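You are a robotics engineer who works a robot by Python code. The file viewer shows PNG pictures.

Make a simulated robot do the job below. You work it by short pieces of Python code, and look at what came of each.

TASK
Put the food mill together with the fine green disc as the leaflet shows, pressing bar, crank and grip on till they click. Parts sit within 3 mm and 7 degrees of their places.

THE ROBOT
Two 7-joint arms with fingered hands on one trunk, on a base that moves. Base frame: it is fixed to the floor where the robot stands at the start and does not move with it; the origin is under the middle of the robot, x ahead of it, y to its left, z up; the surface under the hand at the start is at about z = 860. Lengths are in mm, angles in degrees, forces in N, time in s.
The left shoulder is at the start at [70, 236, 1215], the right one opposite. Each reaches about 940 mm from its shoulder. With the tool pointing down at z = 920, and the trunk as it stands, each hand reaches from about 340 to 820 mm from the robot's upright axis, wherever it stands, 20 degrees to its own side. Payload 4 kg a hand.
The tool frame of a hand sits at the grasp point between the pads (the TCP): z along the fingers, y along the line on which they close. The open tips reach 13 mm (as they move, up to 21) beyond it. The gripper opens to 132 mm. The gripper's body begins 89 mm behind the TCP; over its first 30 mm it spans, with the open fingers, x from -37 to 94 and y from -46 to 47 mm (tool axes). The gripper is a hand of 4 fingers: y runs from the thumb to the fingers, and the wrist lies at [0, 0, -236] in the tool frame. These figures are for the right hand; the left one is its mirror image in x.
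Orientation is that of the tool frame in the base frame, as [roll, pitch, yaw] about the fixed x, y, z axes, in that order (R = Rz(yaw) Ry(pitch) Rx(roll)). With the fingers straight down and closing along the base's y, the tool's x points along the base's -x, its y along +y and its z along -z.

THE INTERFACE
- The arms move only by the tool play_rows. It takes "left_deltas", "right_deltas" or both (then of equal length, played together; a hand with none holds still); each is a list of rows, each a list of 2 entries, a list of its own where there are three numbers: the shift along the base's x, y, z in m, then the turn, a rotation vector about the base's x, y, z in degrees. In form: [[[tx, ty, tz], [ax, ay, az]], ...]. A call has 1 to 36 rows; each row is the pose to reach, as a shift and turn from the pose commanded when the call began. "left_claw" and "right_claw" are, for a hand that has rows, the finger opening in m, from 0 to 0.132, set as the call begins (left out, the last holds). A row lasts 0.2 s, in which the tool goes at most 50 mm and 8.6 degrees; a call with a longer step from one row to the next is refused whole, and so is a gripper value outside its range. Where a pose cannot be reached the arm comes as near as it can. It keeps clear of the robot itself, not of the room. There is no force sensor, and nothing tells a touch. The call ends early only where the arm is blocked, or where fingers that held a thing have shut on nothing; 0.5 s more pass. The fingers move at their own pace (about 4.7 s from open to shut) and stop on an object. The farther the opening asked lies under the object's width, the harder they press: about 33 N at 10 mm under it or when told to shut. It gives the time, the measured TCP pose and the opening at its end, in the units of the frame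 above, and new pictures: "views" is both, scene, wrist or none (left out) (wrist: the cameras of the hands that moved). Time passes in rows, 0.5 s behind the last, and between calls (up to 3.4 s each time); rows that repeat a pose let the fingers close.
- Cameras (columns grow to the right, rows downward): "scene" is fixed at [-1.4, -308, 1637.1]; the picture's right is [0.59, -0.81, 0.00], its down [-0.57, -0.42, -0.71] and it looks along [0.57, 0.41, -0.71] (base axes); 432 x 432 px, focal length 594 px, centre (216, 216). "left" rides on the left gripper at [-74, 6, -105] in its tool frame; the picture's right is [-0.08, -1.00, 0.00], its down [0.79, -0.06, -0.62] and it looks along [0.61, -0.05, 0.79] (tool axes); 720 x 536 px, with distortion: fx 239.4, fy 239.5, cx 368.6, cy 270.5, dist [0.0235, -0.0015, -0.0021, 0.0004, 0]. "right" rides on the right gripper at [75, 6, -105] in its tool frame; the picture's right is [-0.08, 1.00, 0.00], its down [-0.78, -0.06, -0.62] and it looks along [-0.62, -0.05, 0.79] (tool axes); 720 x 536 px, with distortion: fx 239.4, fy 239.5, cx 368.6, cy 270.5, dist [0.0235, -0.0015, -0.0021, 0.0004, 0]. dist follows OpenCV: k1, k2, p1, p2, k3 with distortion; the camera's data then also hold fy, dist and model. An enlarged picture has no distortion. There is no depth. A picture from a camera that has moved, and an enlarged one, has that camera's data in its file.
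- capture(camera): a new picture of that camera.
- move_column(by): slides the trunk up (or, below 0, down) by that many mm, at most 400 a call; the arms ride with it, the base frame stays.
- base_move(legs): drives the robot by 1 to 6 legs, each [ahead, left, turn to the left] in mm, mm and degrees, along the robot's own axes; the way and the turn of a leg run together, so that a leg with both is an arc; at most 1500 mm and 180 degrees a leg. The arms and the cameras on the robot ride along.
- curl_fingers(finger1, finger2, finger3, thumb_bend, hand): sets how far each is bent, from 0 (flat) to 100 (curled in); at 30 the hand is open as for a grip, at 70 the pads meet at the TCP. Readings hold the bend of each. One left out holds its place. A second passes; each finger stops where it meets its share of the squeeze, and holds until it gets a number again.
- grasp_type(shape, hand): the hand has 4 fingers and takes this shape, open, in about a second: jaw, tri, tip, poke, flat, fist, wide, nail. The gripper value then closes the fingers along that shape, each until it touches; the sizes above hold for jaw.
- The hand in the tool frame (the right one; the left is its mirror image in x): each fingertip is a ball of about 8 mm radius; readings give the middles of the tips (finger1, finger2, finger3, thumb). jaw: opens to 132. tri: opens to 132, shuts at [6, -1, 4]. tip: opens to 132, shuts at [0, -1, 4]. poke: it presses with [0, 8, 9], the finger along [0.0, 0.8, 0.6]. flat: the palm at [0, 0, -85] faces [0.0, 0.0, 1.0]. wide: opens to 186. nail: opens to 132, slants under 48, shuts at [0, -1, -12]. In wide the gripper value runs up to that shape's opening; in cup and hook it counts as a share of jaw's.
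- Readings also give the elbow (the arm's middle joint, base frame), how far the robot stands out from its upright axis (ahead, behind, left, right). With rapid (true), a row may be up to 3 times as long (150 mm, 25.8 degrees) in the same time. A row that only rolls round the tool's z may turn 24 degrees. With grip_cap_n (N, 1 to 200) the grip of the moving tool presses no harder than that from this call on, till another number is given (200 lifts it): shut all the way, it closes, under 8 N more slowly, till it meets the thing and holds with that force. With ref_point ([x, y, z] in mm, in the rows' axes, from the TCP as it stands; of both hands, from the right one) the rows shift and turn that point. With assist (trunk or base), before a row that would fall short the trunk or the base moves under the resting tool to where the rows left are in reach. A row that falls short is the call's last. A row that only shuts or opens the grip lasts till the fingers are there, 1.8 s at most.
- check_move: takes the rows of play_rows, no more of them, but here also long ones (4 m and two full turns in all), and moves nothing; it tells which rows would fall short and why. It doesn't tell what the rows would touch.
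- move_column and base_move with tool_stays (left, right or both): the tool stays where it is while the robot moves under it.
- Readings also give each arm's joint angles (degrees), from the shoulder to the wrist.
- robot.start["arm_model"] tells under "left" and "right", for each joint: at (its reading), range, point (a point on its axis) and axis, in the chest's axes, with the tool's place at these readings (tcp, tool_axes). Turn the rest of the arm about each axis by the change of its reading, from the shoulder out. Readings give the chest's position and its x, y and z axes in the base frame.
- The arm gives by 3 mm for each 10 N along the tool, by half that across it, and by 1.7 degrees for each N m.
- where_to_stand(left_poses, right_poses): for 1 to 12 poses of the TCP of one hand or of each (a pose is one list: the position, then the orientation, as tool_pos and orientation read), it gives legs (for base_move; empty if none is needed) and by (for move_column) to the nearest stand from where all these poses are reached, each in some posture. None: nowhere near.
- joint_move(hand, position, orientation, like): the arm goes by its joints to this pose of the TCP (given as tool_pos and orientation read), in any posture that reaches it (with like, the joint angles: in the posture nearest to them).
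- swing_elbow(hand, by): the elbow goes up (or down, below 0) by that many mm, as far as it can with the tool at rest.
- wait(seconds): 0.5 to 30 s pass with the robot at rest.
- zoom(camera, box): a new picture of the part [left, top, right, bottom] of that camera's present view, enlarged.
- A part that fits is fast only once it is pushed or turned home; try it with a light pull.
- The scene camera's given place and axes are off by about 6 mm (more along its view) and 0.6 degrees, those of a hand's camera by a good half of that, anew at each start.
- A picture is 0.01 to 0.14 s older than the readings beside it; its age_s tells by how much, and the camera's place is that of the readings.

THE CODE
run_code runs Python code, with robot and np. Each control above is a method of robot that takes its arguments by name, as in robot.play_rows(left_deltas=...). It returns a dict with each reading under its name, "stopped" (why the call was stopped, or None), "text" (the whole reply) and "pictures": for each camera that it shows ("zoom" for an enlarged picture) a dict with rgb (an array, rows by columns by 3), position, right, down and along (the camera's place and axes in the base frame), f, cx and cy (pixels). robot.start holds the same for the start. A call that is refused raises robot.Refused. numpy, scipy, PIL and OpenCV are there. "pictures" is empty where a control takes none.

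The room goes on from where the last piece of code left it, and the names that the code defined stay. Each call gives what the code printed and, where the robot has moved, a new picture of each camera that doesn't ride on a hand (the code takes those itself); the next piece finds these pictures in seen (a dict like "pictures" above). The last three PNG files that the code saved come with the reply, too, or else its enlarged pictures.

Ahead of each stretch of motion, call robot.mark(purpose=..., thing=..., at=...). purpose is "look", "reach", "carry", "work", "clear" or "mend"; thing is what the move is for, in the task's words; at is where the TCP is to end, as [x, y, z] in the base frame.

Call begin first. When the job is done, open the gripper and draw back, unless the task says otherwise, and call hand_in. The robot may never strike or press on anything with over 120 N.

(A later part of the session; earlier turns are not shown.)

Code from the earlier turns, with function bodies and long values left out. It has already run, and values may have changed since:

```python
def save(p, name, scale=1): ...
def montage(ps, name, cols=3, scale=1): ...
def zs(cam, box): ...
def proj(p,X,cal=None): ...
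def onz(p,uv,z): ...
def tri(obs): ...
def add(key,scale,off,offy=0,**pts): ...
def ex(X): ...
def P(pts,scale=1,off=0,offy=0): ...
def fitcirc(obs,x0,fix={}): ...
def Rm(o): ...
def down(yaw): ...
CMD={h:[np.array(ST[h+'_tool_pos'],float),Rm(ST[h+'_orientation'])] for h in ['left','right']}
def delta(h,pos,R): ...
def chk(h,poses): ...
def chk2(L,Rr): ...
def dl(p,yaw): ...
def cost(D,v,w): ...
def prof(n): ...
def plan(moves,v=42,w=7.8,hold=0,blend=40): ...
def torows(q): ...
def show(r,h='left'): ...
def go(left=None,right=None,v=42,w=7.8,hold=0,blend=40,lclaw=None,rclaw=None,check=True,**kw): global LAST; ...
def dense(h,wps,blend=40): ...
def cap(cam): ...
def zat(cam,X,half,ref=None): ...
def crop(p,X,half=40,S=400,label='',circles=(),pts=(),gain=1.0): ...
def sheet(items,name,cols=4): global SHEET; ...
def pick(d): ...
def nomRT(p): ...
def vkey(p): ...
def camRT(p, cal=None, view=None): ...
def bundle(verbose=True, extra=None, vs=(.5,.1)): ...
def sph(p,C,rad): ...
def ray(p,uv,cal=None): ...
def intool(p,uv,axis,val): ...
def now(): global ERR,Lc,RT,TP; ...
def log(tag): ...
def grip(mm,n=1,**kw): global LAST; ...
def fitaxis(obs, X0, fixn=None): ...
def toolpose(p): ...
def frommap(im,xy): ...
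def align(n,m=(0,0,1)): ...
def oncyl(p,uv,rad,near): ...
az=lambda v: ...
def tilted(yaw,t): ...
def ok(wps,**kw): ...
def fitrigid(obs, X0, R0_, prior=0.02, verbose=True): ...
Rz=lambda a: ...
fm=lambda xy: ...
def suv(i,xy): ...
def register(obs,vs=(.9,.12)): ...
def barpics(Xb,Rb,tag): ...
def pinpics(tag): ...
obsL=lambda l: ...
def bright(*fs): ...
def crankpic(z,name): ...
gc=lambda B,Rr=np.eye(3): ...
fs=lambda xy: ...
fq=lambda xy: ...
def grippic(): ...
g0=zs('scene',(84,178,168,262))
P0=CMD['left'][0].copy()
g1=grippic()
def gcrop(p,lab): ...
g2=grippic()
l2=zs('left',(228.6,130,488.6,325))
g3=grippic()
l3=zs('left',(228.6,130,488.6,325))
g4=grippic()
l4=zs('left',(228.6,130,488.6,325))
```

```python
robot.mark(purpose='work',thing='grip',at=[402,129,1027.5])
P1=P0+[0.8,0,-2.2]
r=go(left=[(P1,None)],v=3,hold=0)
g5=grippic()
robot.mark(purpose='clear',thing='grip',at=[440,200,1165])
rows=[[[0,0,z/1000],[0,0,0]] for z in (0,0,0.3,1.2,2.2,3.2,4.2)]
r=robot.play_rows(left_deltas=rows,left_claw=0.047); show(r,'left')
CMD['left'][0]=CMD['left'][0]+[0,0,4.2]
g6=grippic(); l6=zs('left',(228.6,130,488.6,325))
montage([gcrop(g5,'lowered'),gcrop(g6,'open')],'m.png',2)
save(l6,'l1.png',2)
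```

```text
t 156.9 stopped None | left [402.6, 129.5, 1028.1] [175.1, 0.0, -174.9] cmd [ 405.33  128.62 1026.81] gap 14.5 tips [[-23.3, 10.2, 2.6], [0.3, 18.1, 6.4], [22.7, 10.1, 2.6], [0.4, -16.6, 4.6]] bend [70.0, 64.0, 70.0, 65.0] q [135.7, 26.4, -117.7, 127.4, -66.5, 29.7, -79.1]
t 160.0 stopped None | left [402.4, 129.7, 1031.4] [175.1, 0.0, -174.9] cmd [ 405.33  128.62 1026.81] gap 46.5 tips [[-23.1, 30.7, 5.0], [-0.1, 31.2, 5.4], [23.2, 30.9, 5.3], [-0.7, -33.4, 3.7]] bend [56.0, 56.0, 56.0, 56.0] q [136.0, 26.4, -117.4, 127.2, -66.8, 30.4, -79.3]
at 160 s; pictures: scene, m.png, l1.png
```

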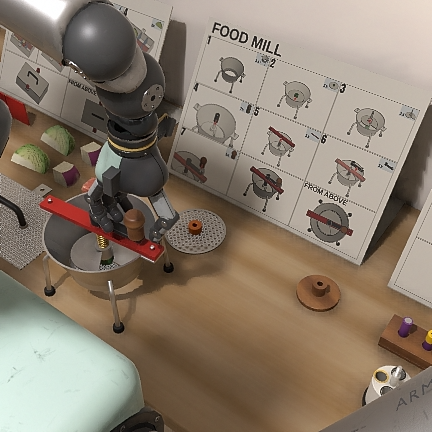

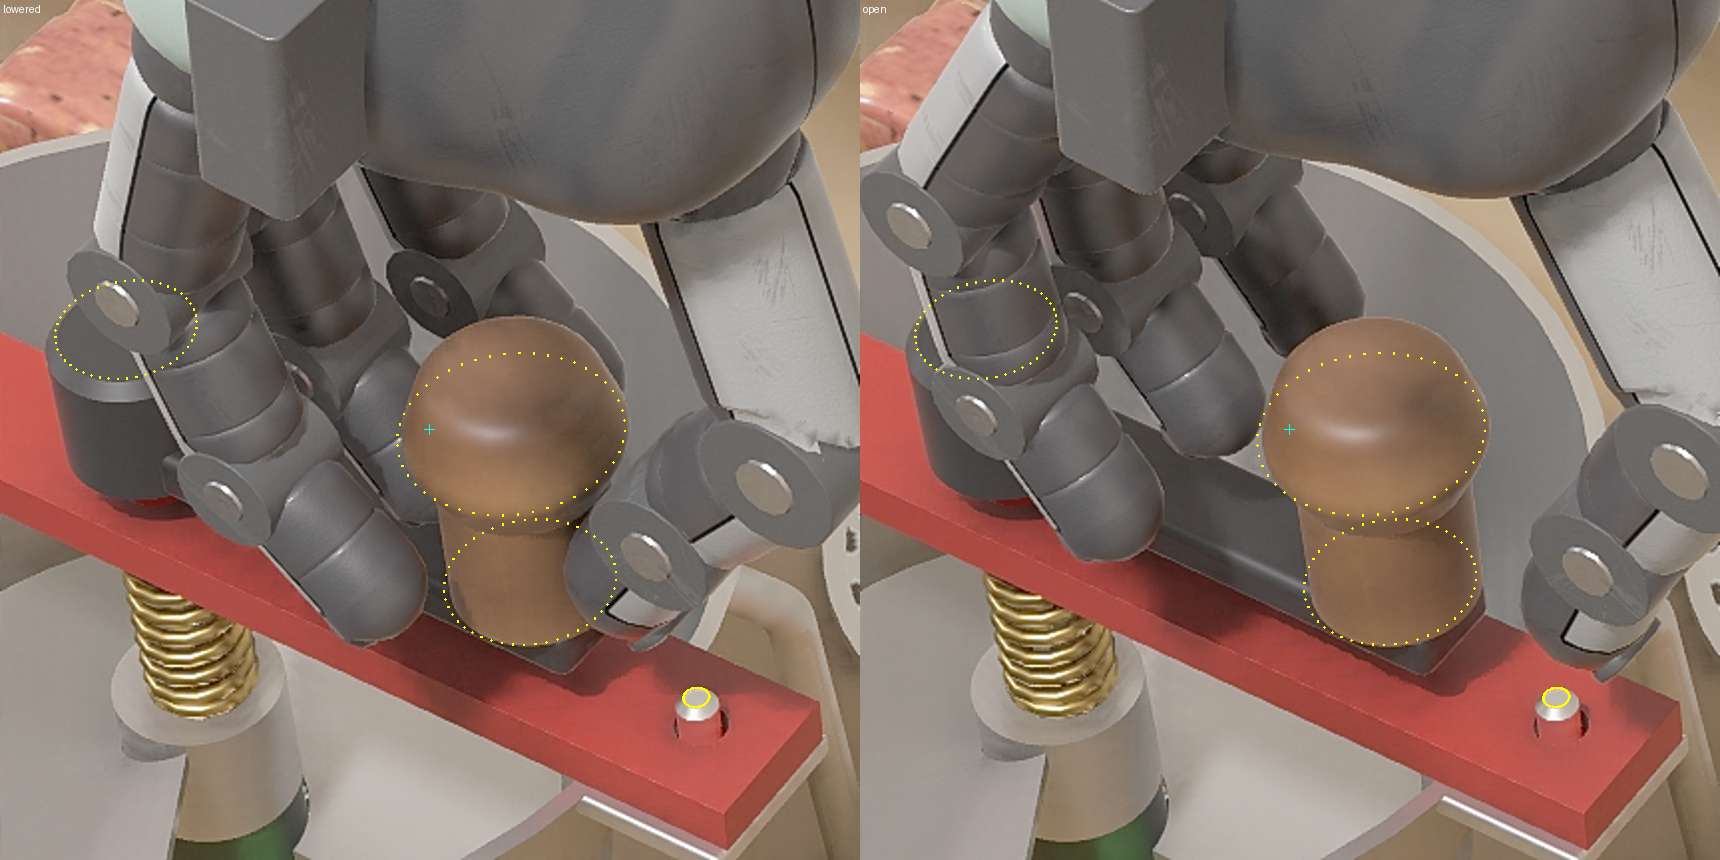

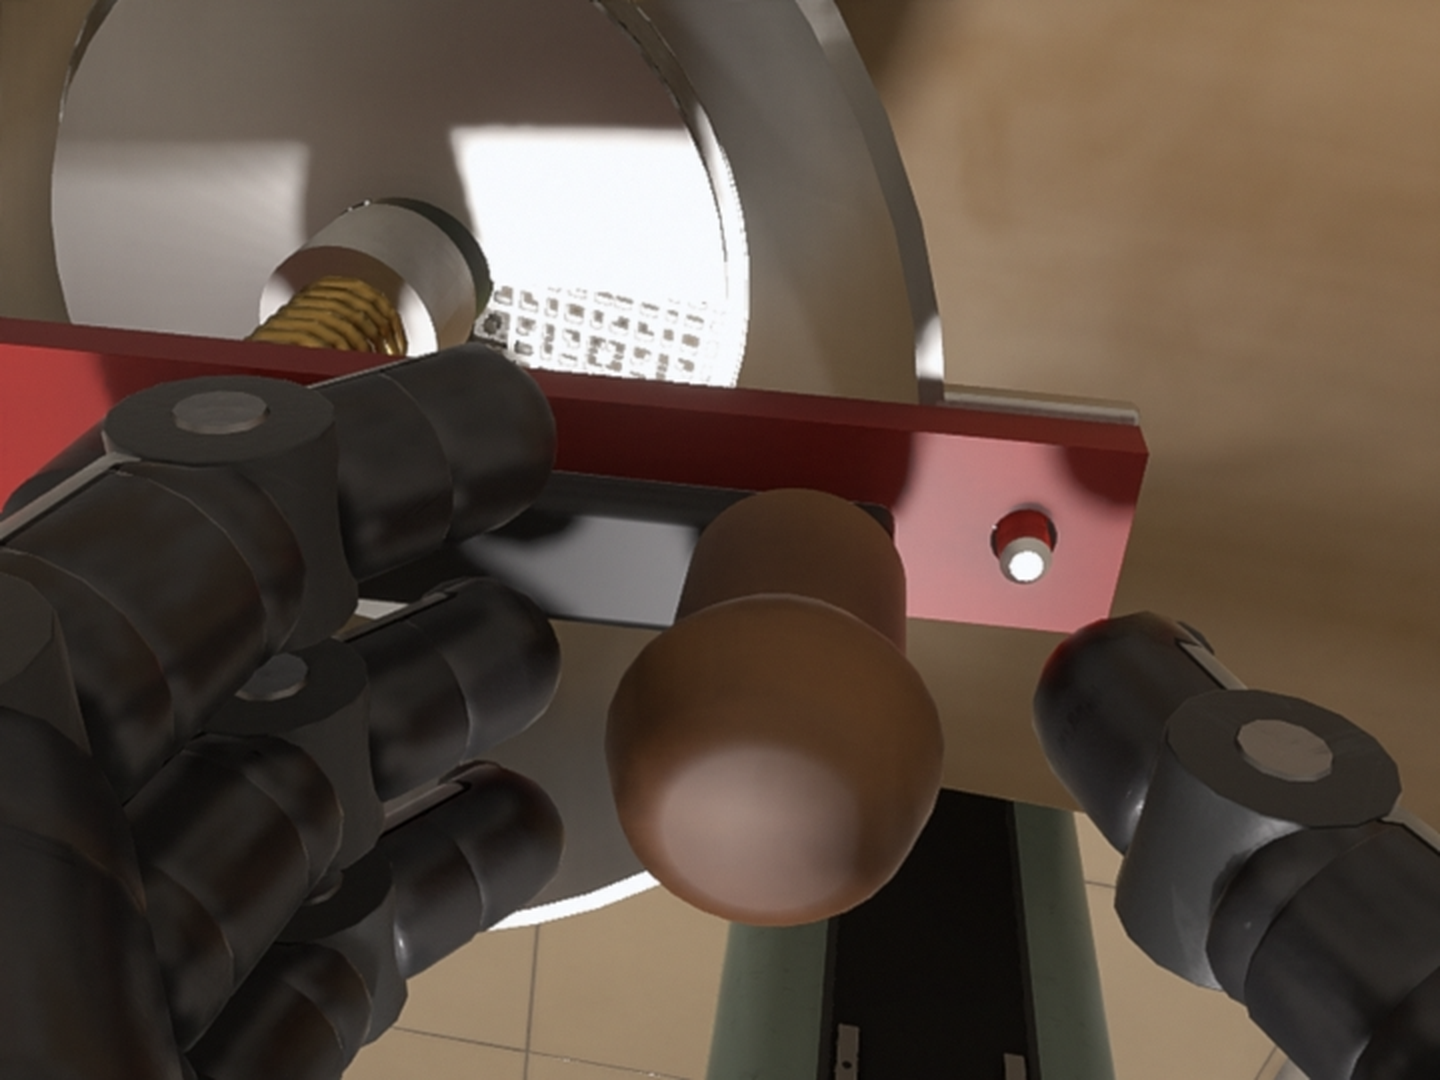

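```python
robot.mark(purpose='clear',thing='grip',at=[398,205,1165])
Pn=CMD['left'][0].copy()
r=go(left=[(Pn+[0,0,70],None),(np.array([400,205,1165.]),down(5))],v=30,blend=25,lclaw=132,grip_cap_n=200)
now()
sF=zs('scene',(25,170,190,335)); save(sF,'sF.png',3)
lF=zat('left',np.array([397.6,201.7,990]),125); save(lF,'lF.png',2)
rF=zat('right',np.array([400,180,990]),45); save(rF,'rF.png',2)
```

```text
t 162.0 stopped None | left [394.6, 205.7, 1164.7] [-179.9, 0.1, -174.9] cmd [ 400.  205. 1165.] gap 131.1 tips [[-23.2, 74.3, 4.5], [-0.3, 74.1, 4.5], [22.7, 73.0, 4.7], [0.4, -75.7, 3.1]] bend [30.0, 30.0, 30.0, 31.0] q [157.6, 39.5, -122.6, 123.3, -76.5, 48.8, -100.1]
tool [ 395.54  207.75 1163.7 ] err [-4.46  2.75 -1.3 ] rot err [-0.14 -0.18  0.01]
at 162 s; pictures: scene, sF.png, lF.png, rF.png
```

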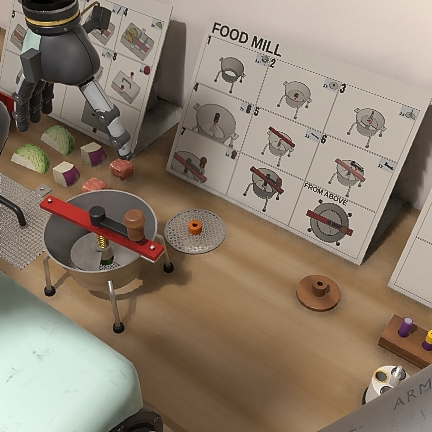

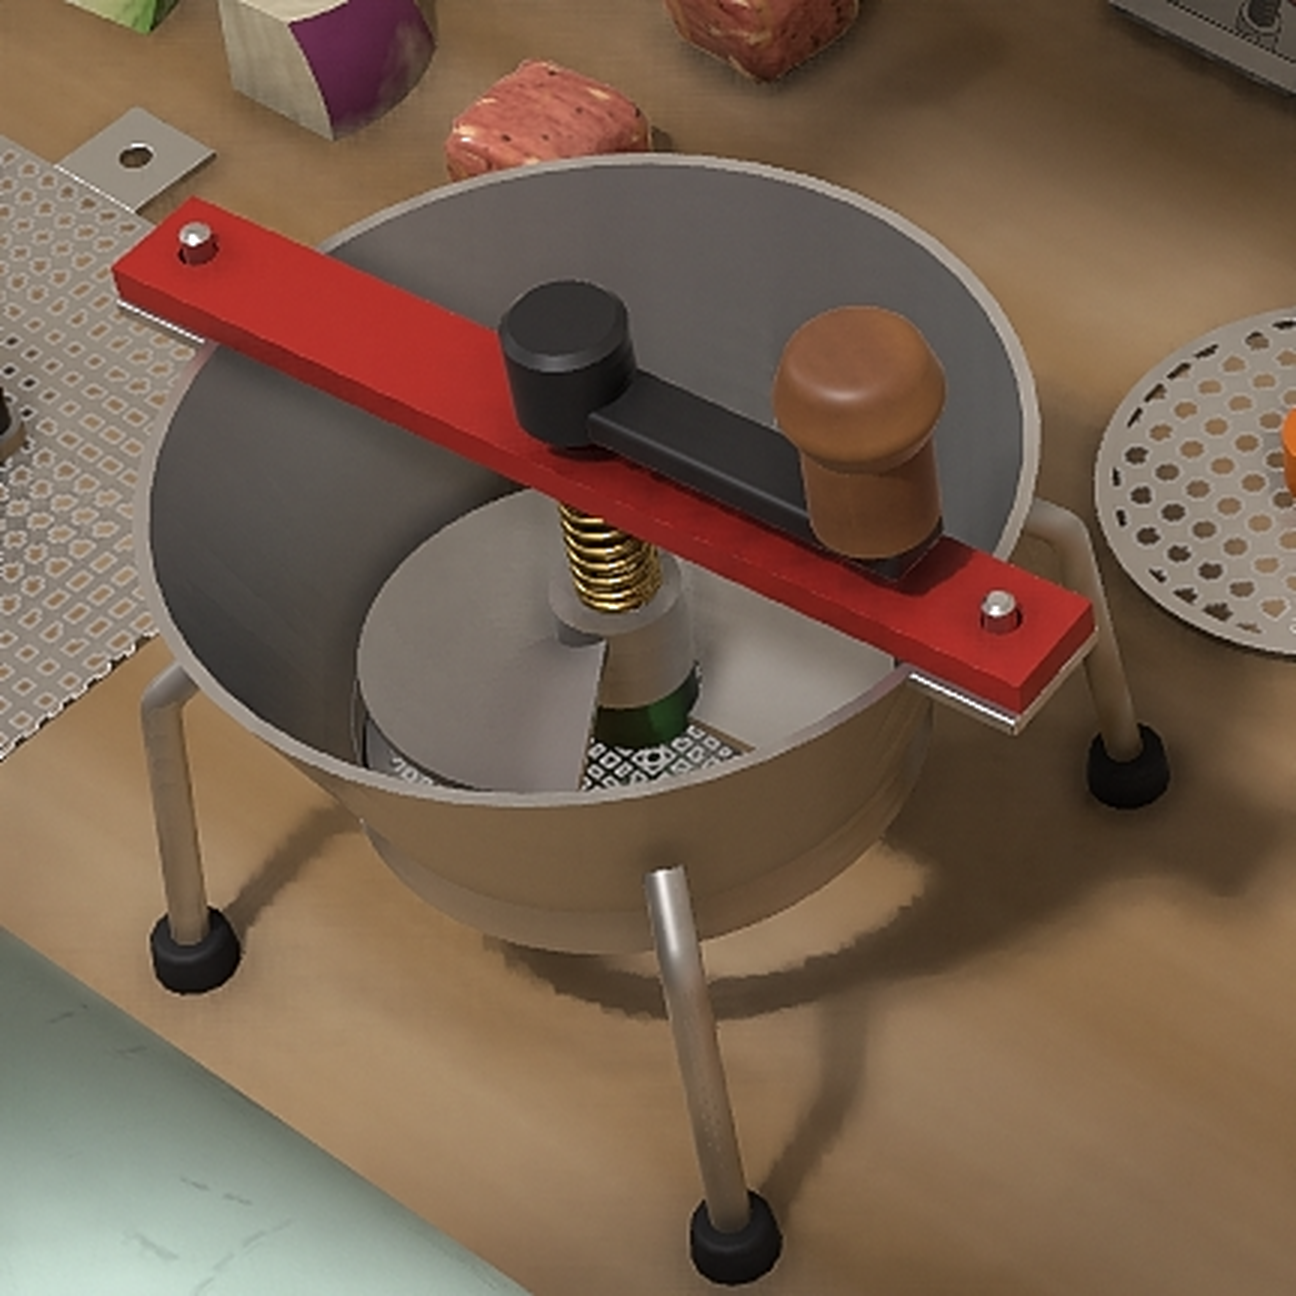

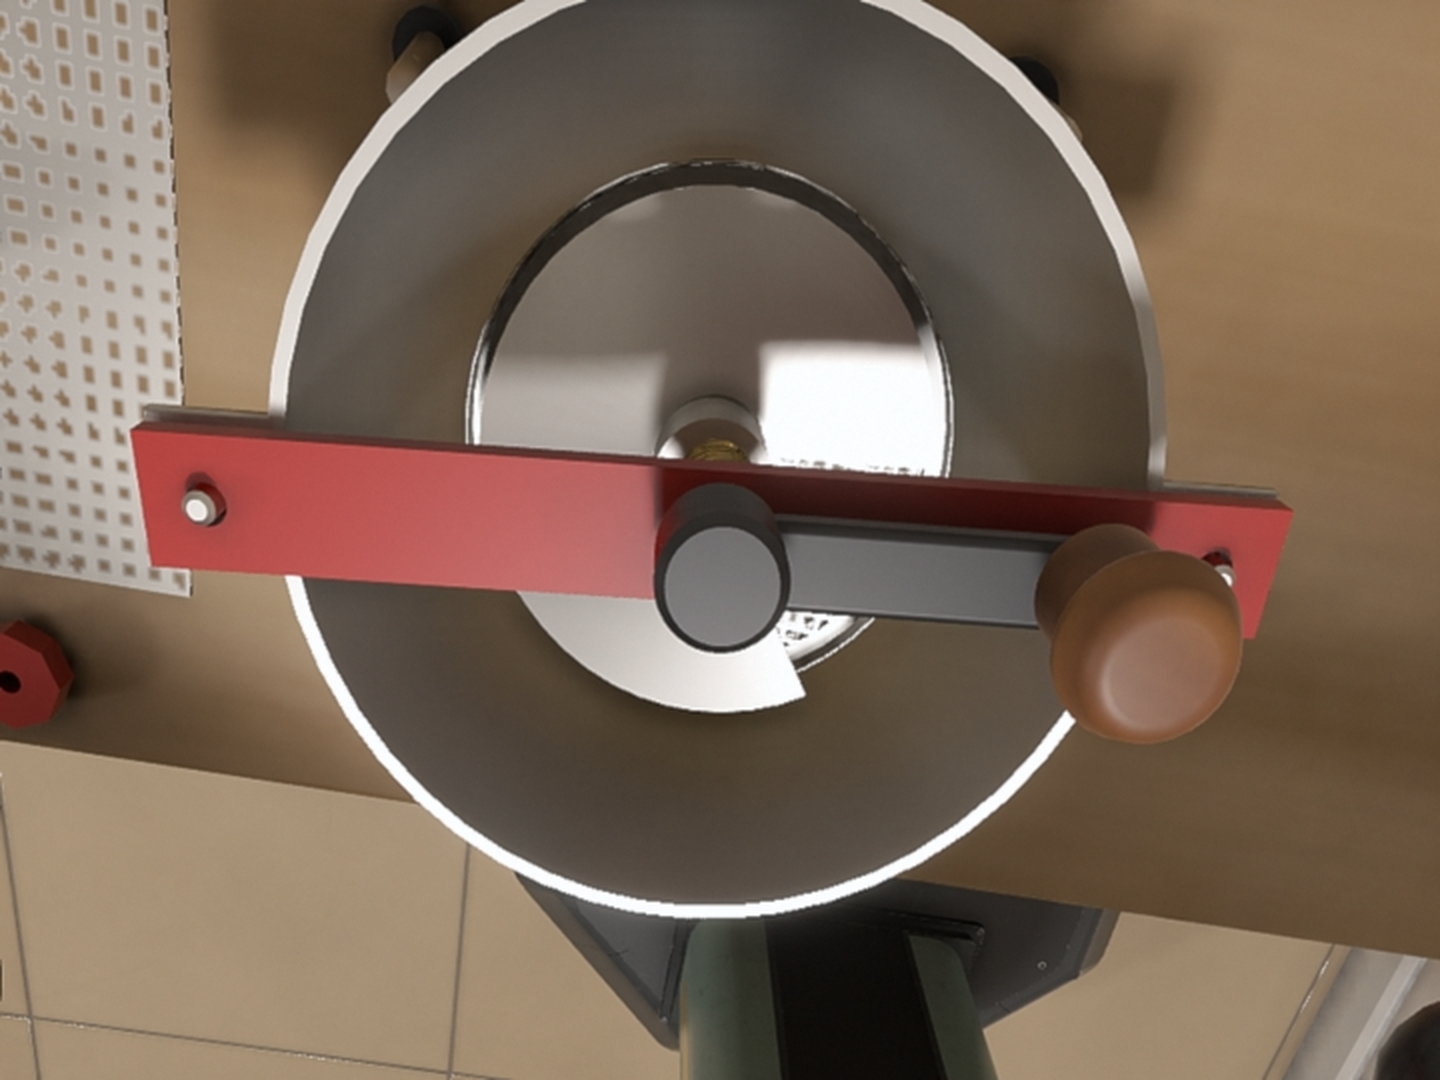

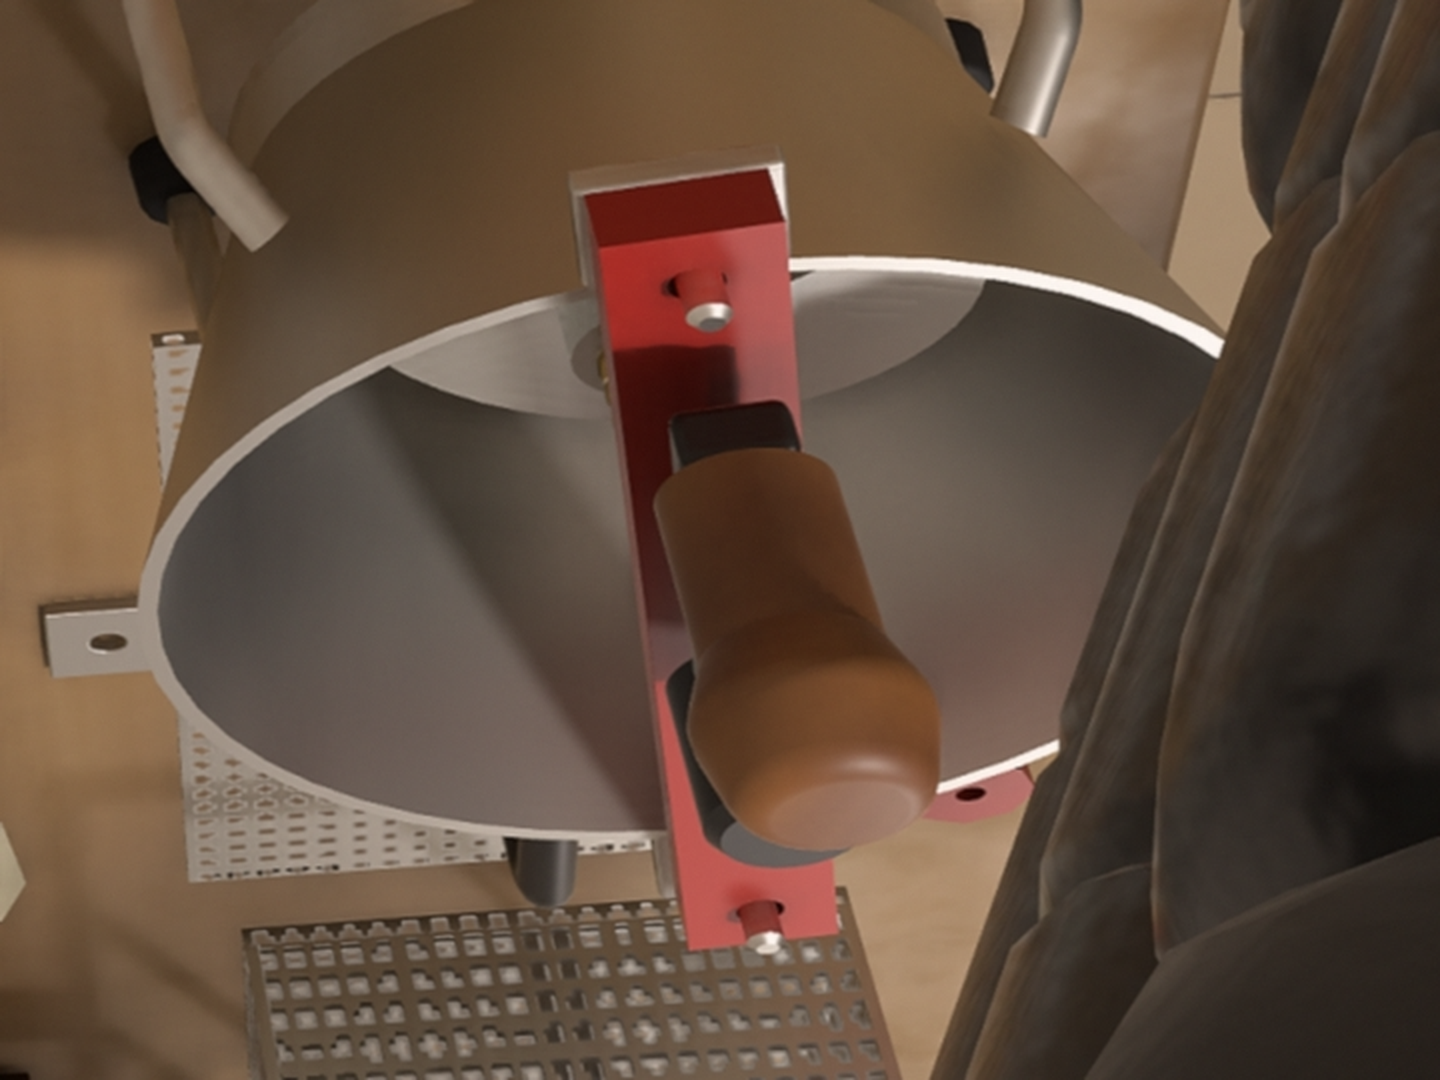

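```python
from PIL import Image
# headings from the top view
def h(a,b,z):
    A=onz(lF,(np.array(a)+0.5)/2-0.5,z); B=onz(lF,(np.array(b)+0.5)/2-0.5,z); d=B-A; return np.degrees(np.arctan2(d[1],d[0]))
print('bar',h((152,566),(1255,637),994),'crank',h((790,609),(1036,624),1009))
hub=onz(lF,np.array([722,585])/2,1023.5); gt=onz(lF,np.array([1153,680])/2,1052); pl=onz(lF,np.array([197,509])/2,999.7)
print('hub',hub,'grip top',gt,'r',np.linalg.norm((gt-hub)[:2]),'az',np.degrees(np.arctan2(*(gt-hub)[1::-1])),'hub-left pin',np.linalg.norm((pl-hub)[:2]))
a=zs('scene',(160,130,245,215)); b=zs('scene',(288,175,373,260)); c=zs('scene',(70,195,150,275)); d=zs('scene',(180,85,255,160))
ims=[Image.fromarray(p['rgb']).resize((800,800),Image.LANCZOS) for p in (a,b,c,d)]
montage(ims,'m.png',2)
s=cap('scene')
montage([Image.fromarray(robot.start['pictures']['scene']['rgb']).resize((864,864),Image.LANCZOS),Image.fromarray(s['rgb']).resize((864,864),Image.LANCZOS)],'m2.png',2)
```

```text
bar -84.14477189968953 crank -83.95940088714505
hub [ 397.45  202.36 1023.5 ] grip top [ 402.31  134.14 1052.  ] r 68.39631644724962 az -85.91793909136383 hub-left pin 95.80731427435906
at 162 s; pictures: m.png, m2.png
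```

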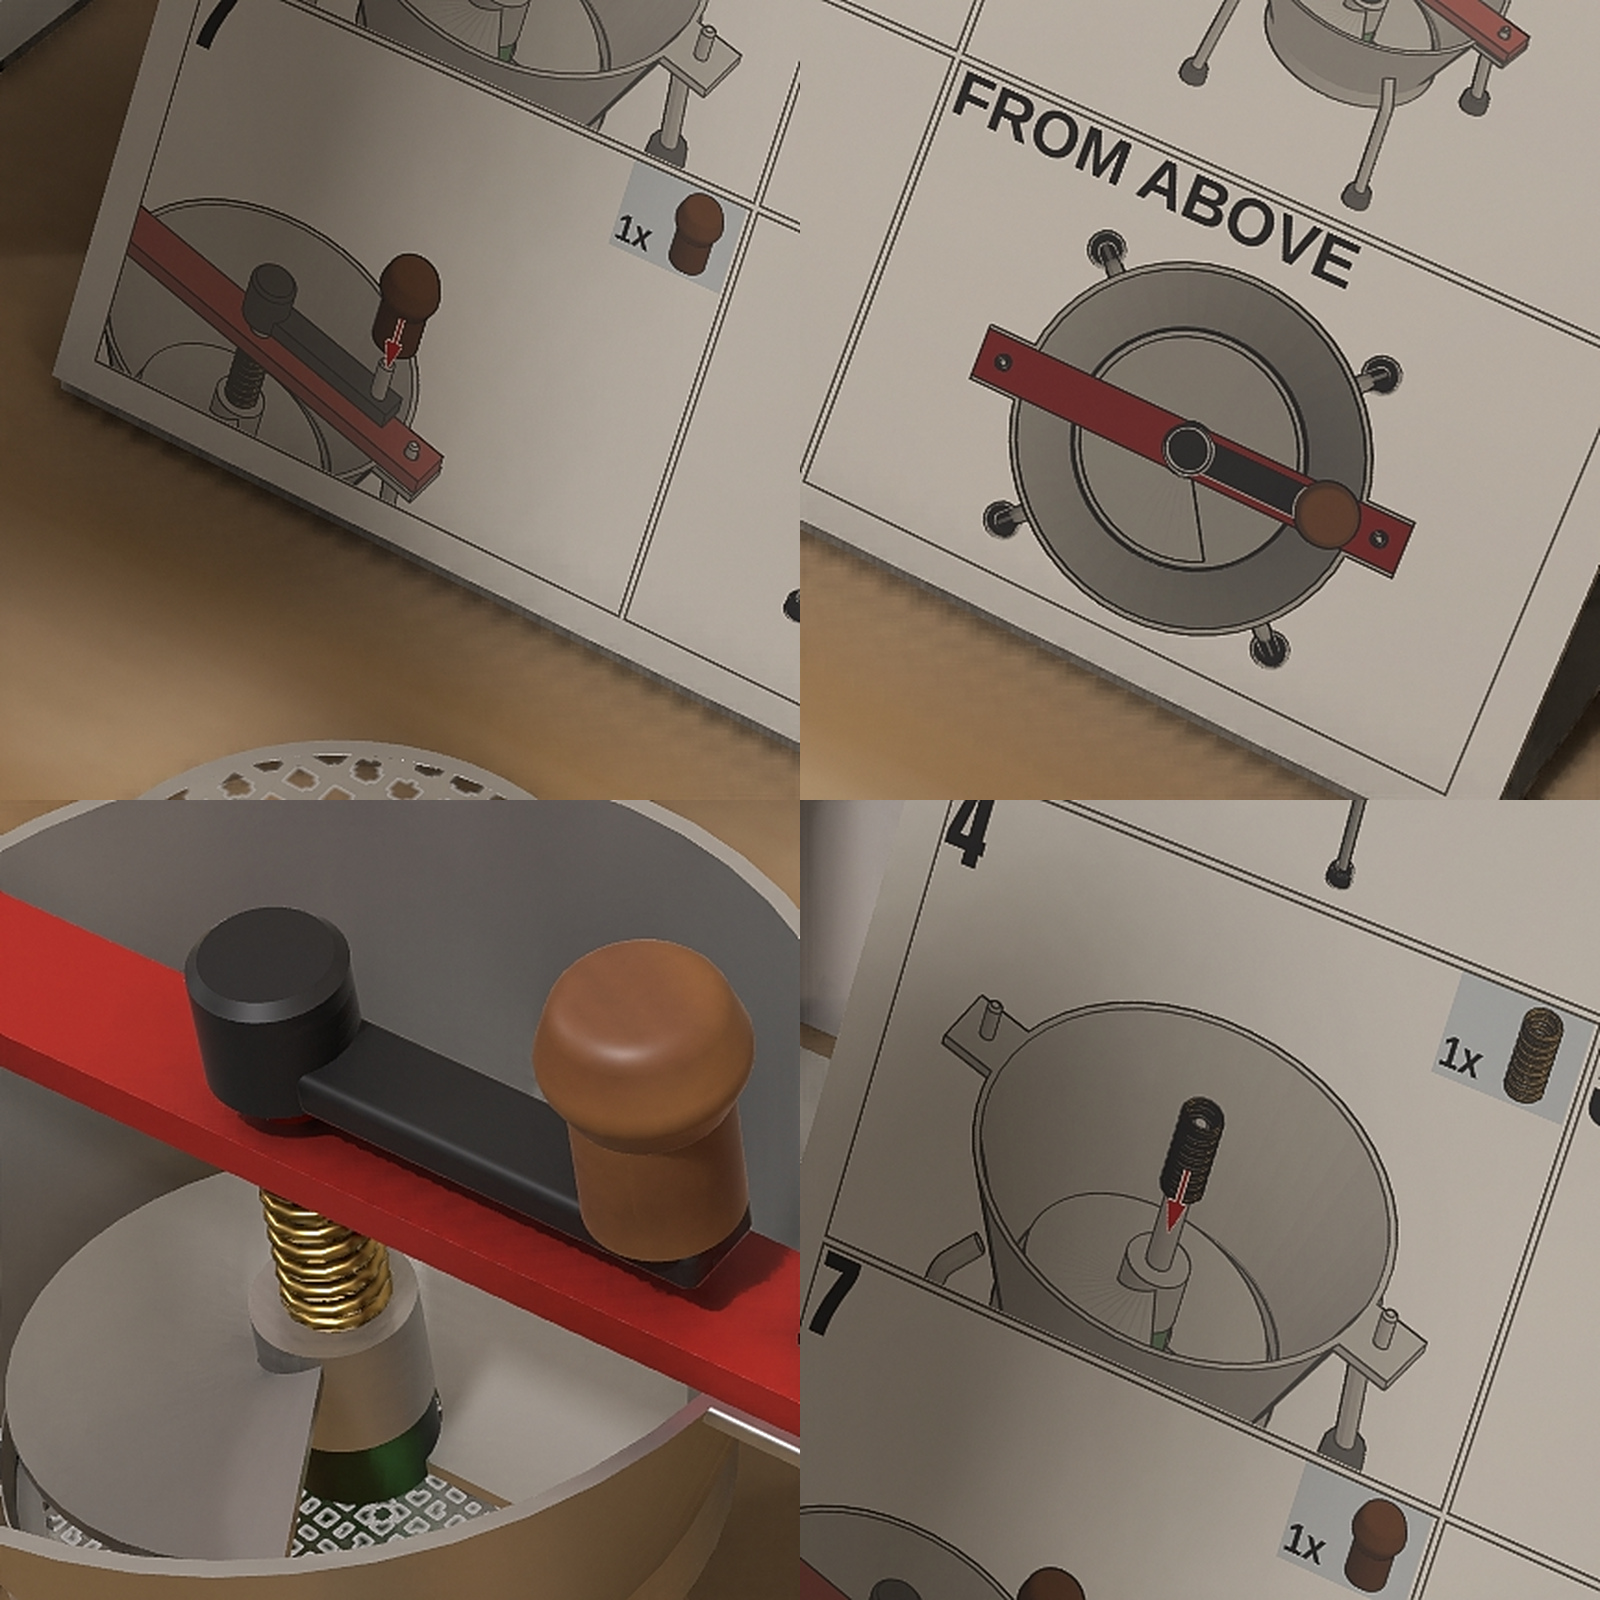

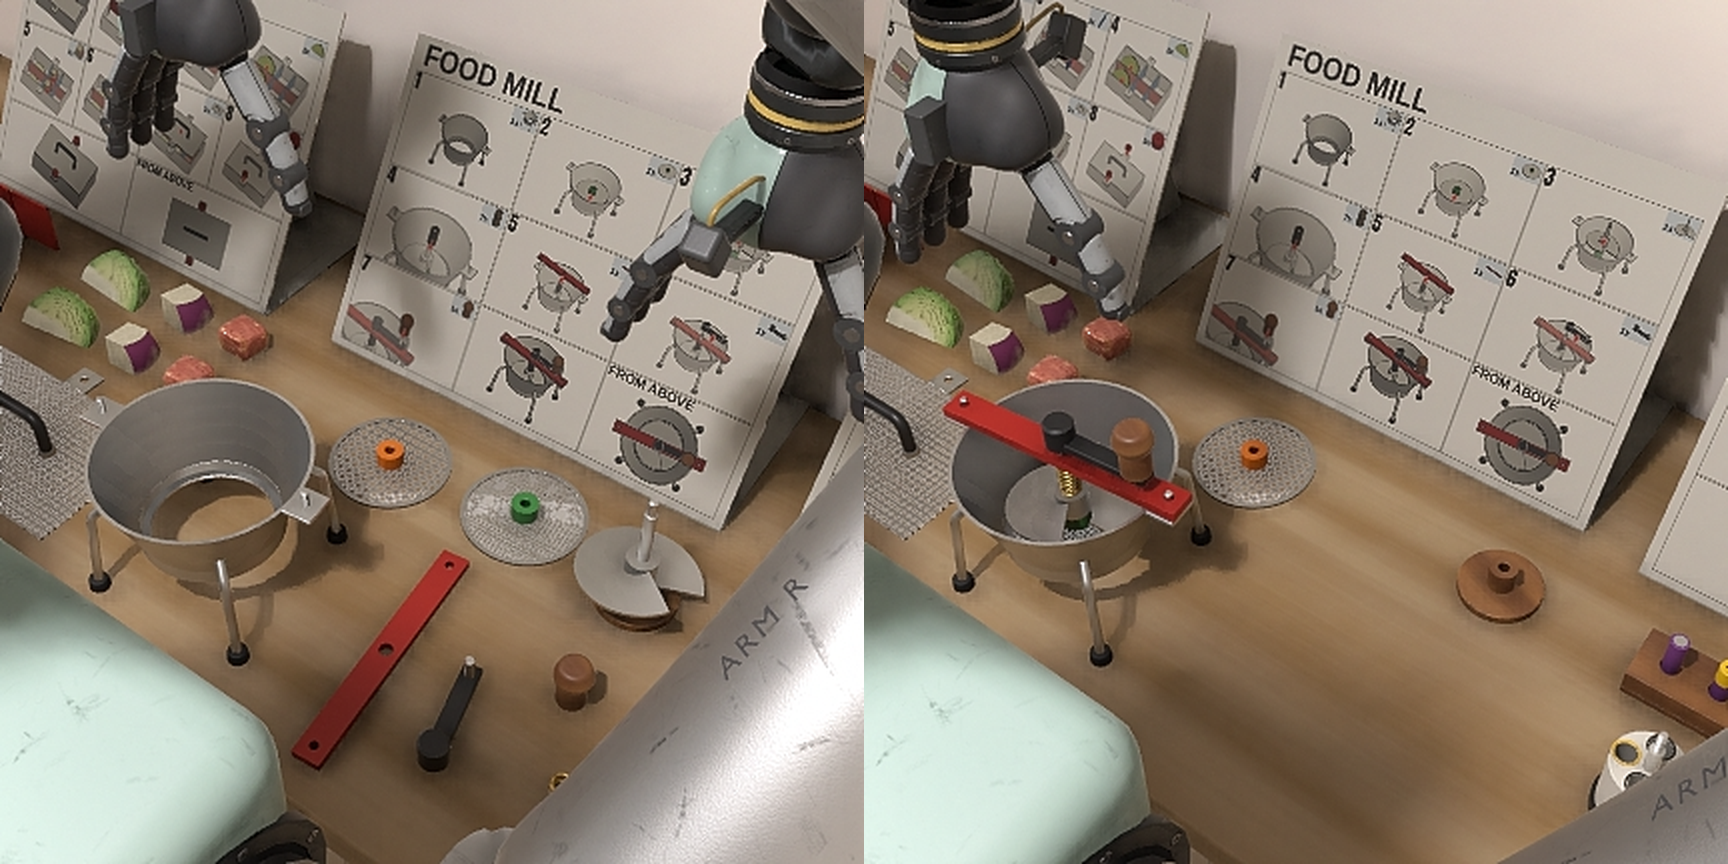

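Request:
hand_in()

```text
Handed in.
```

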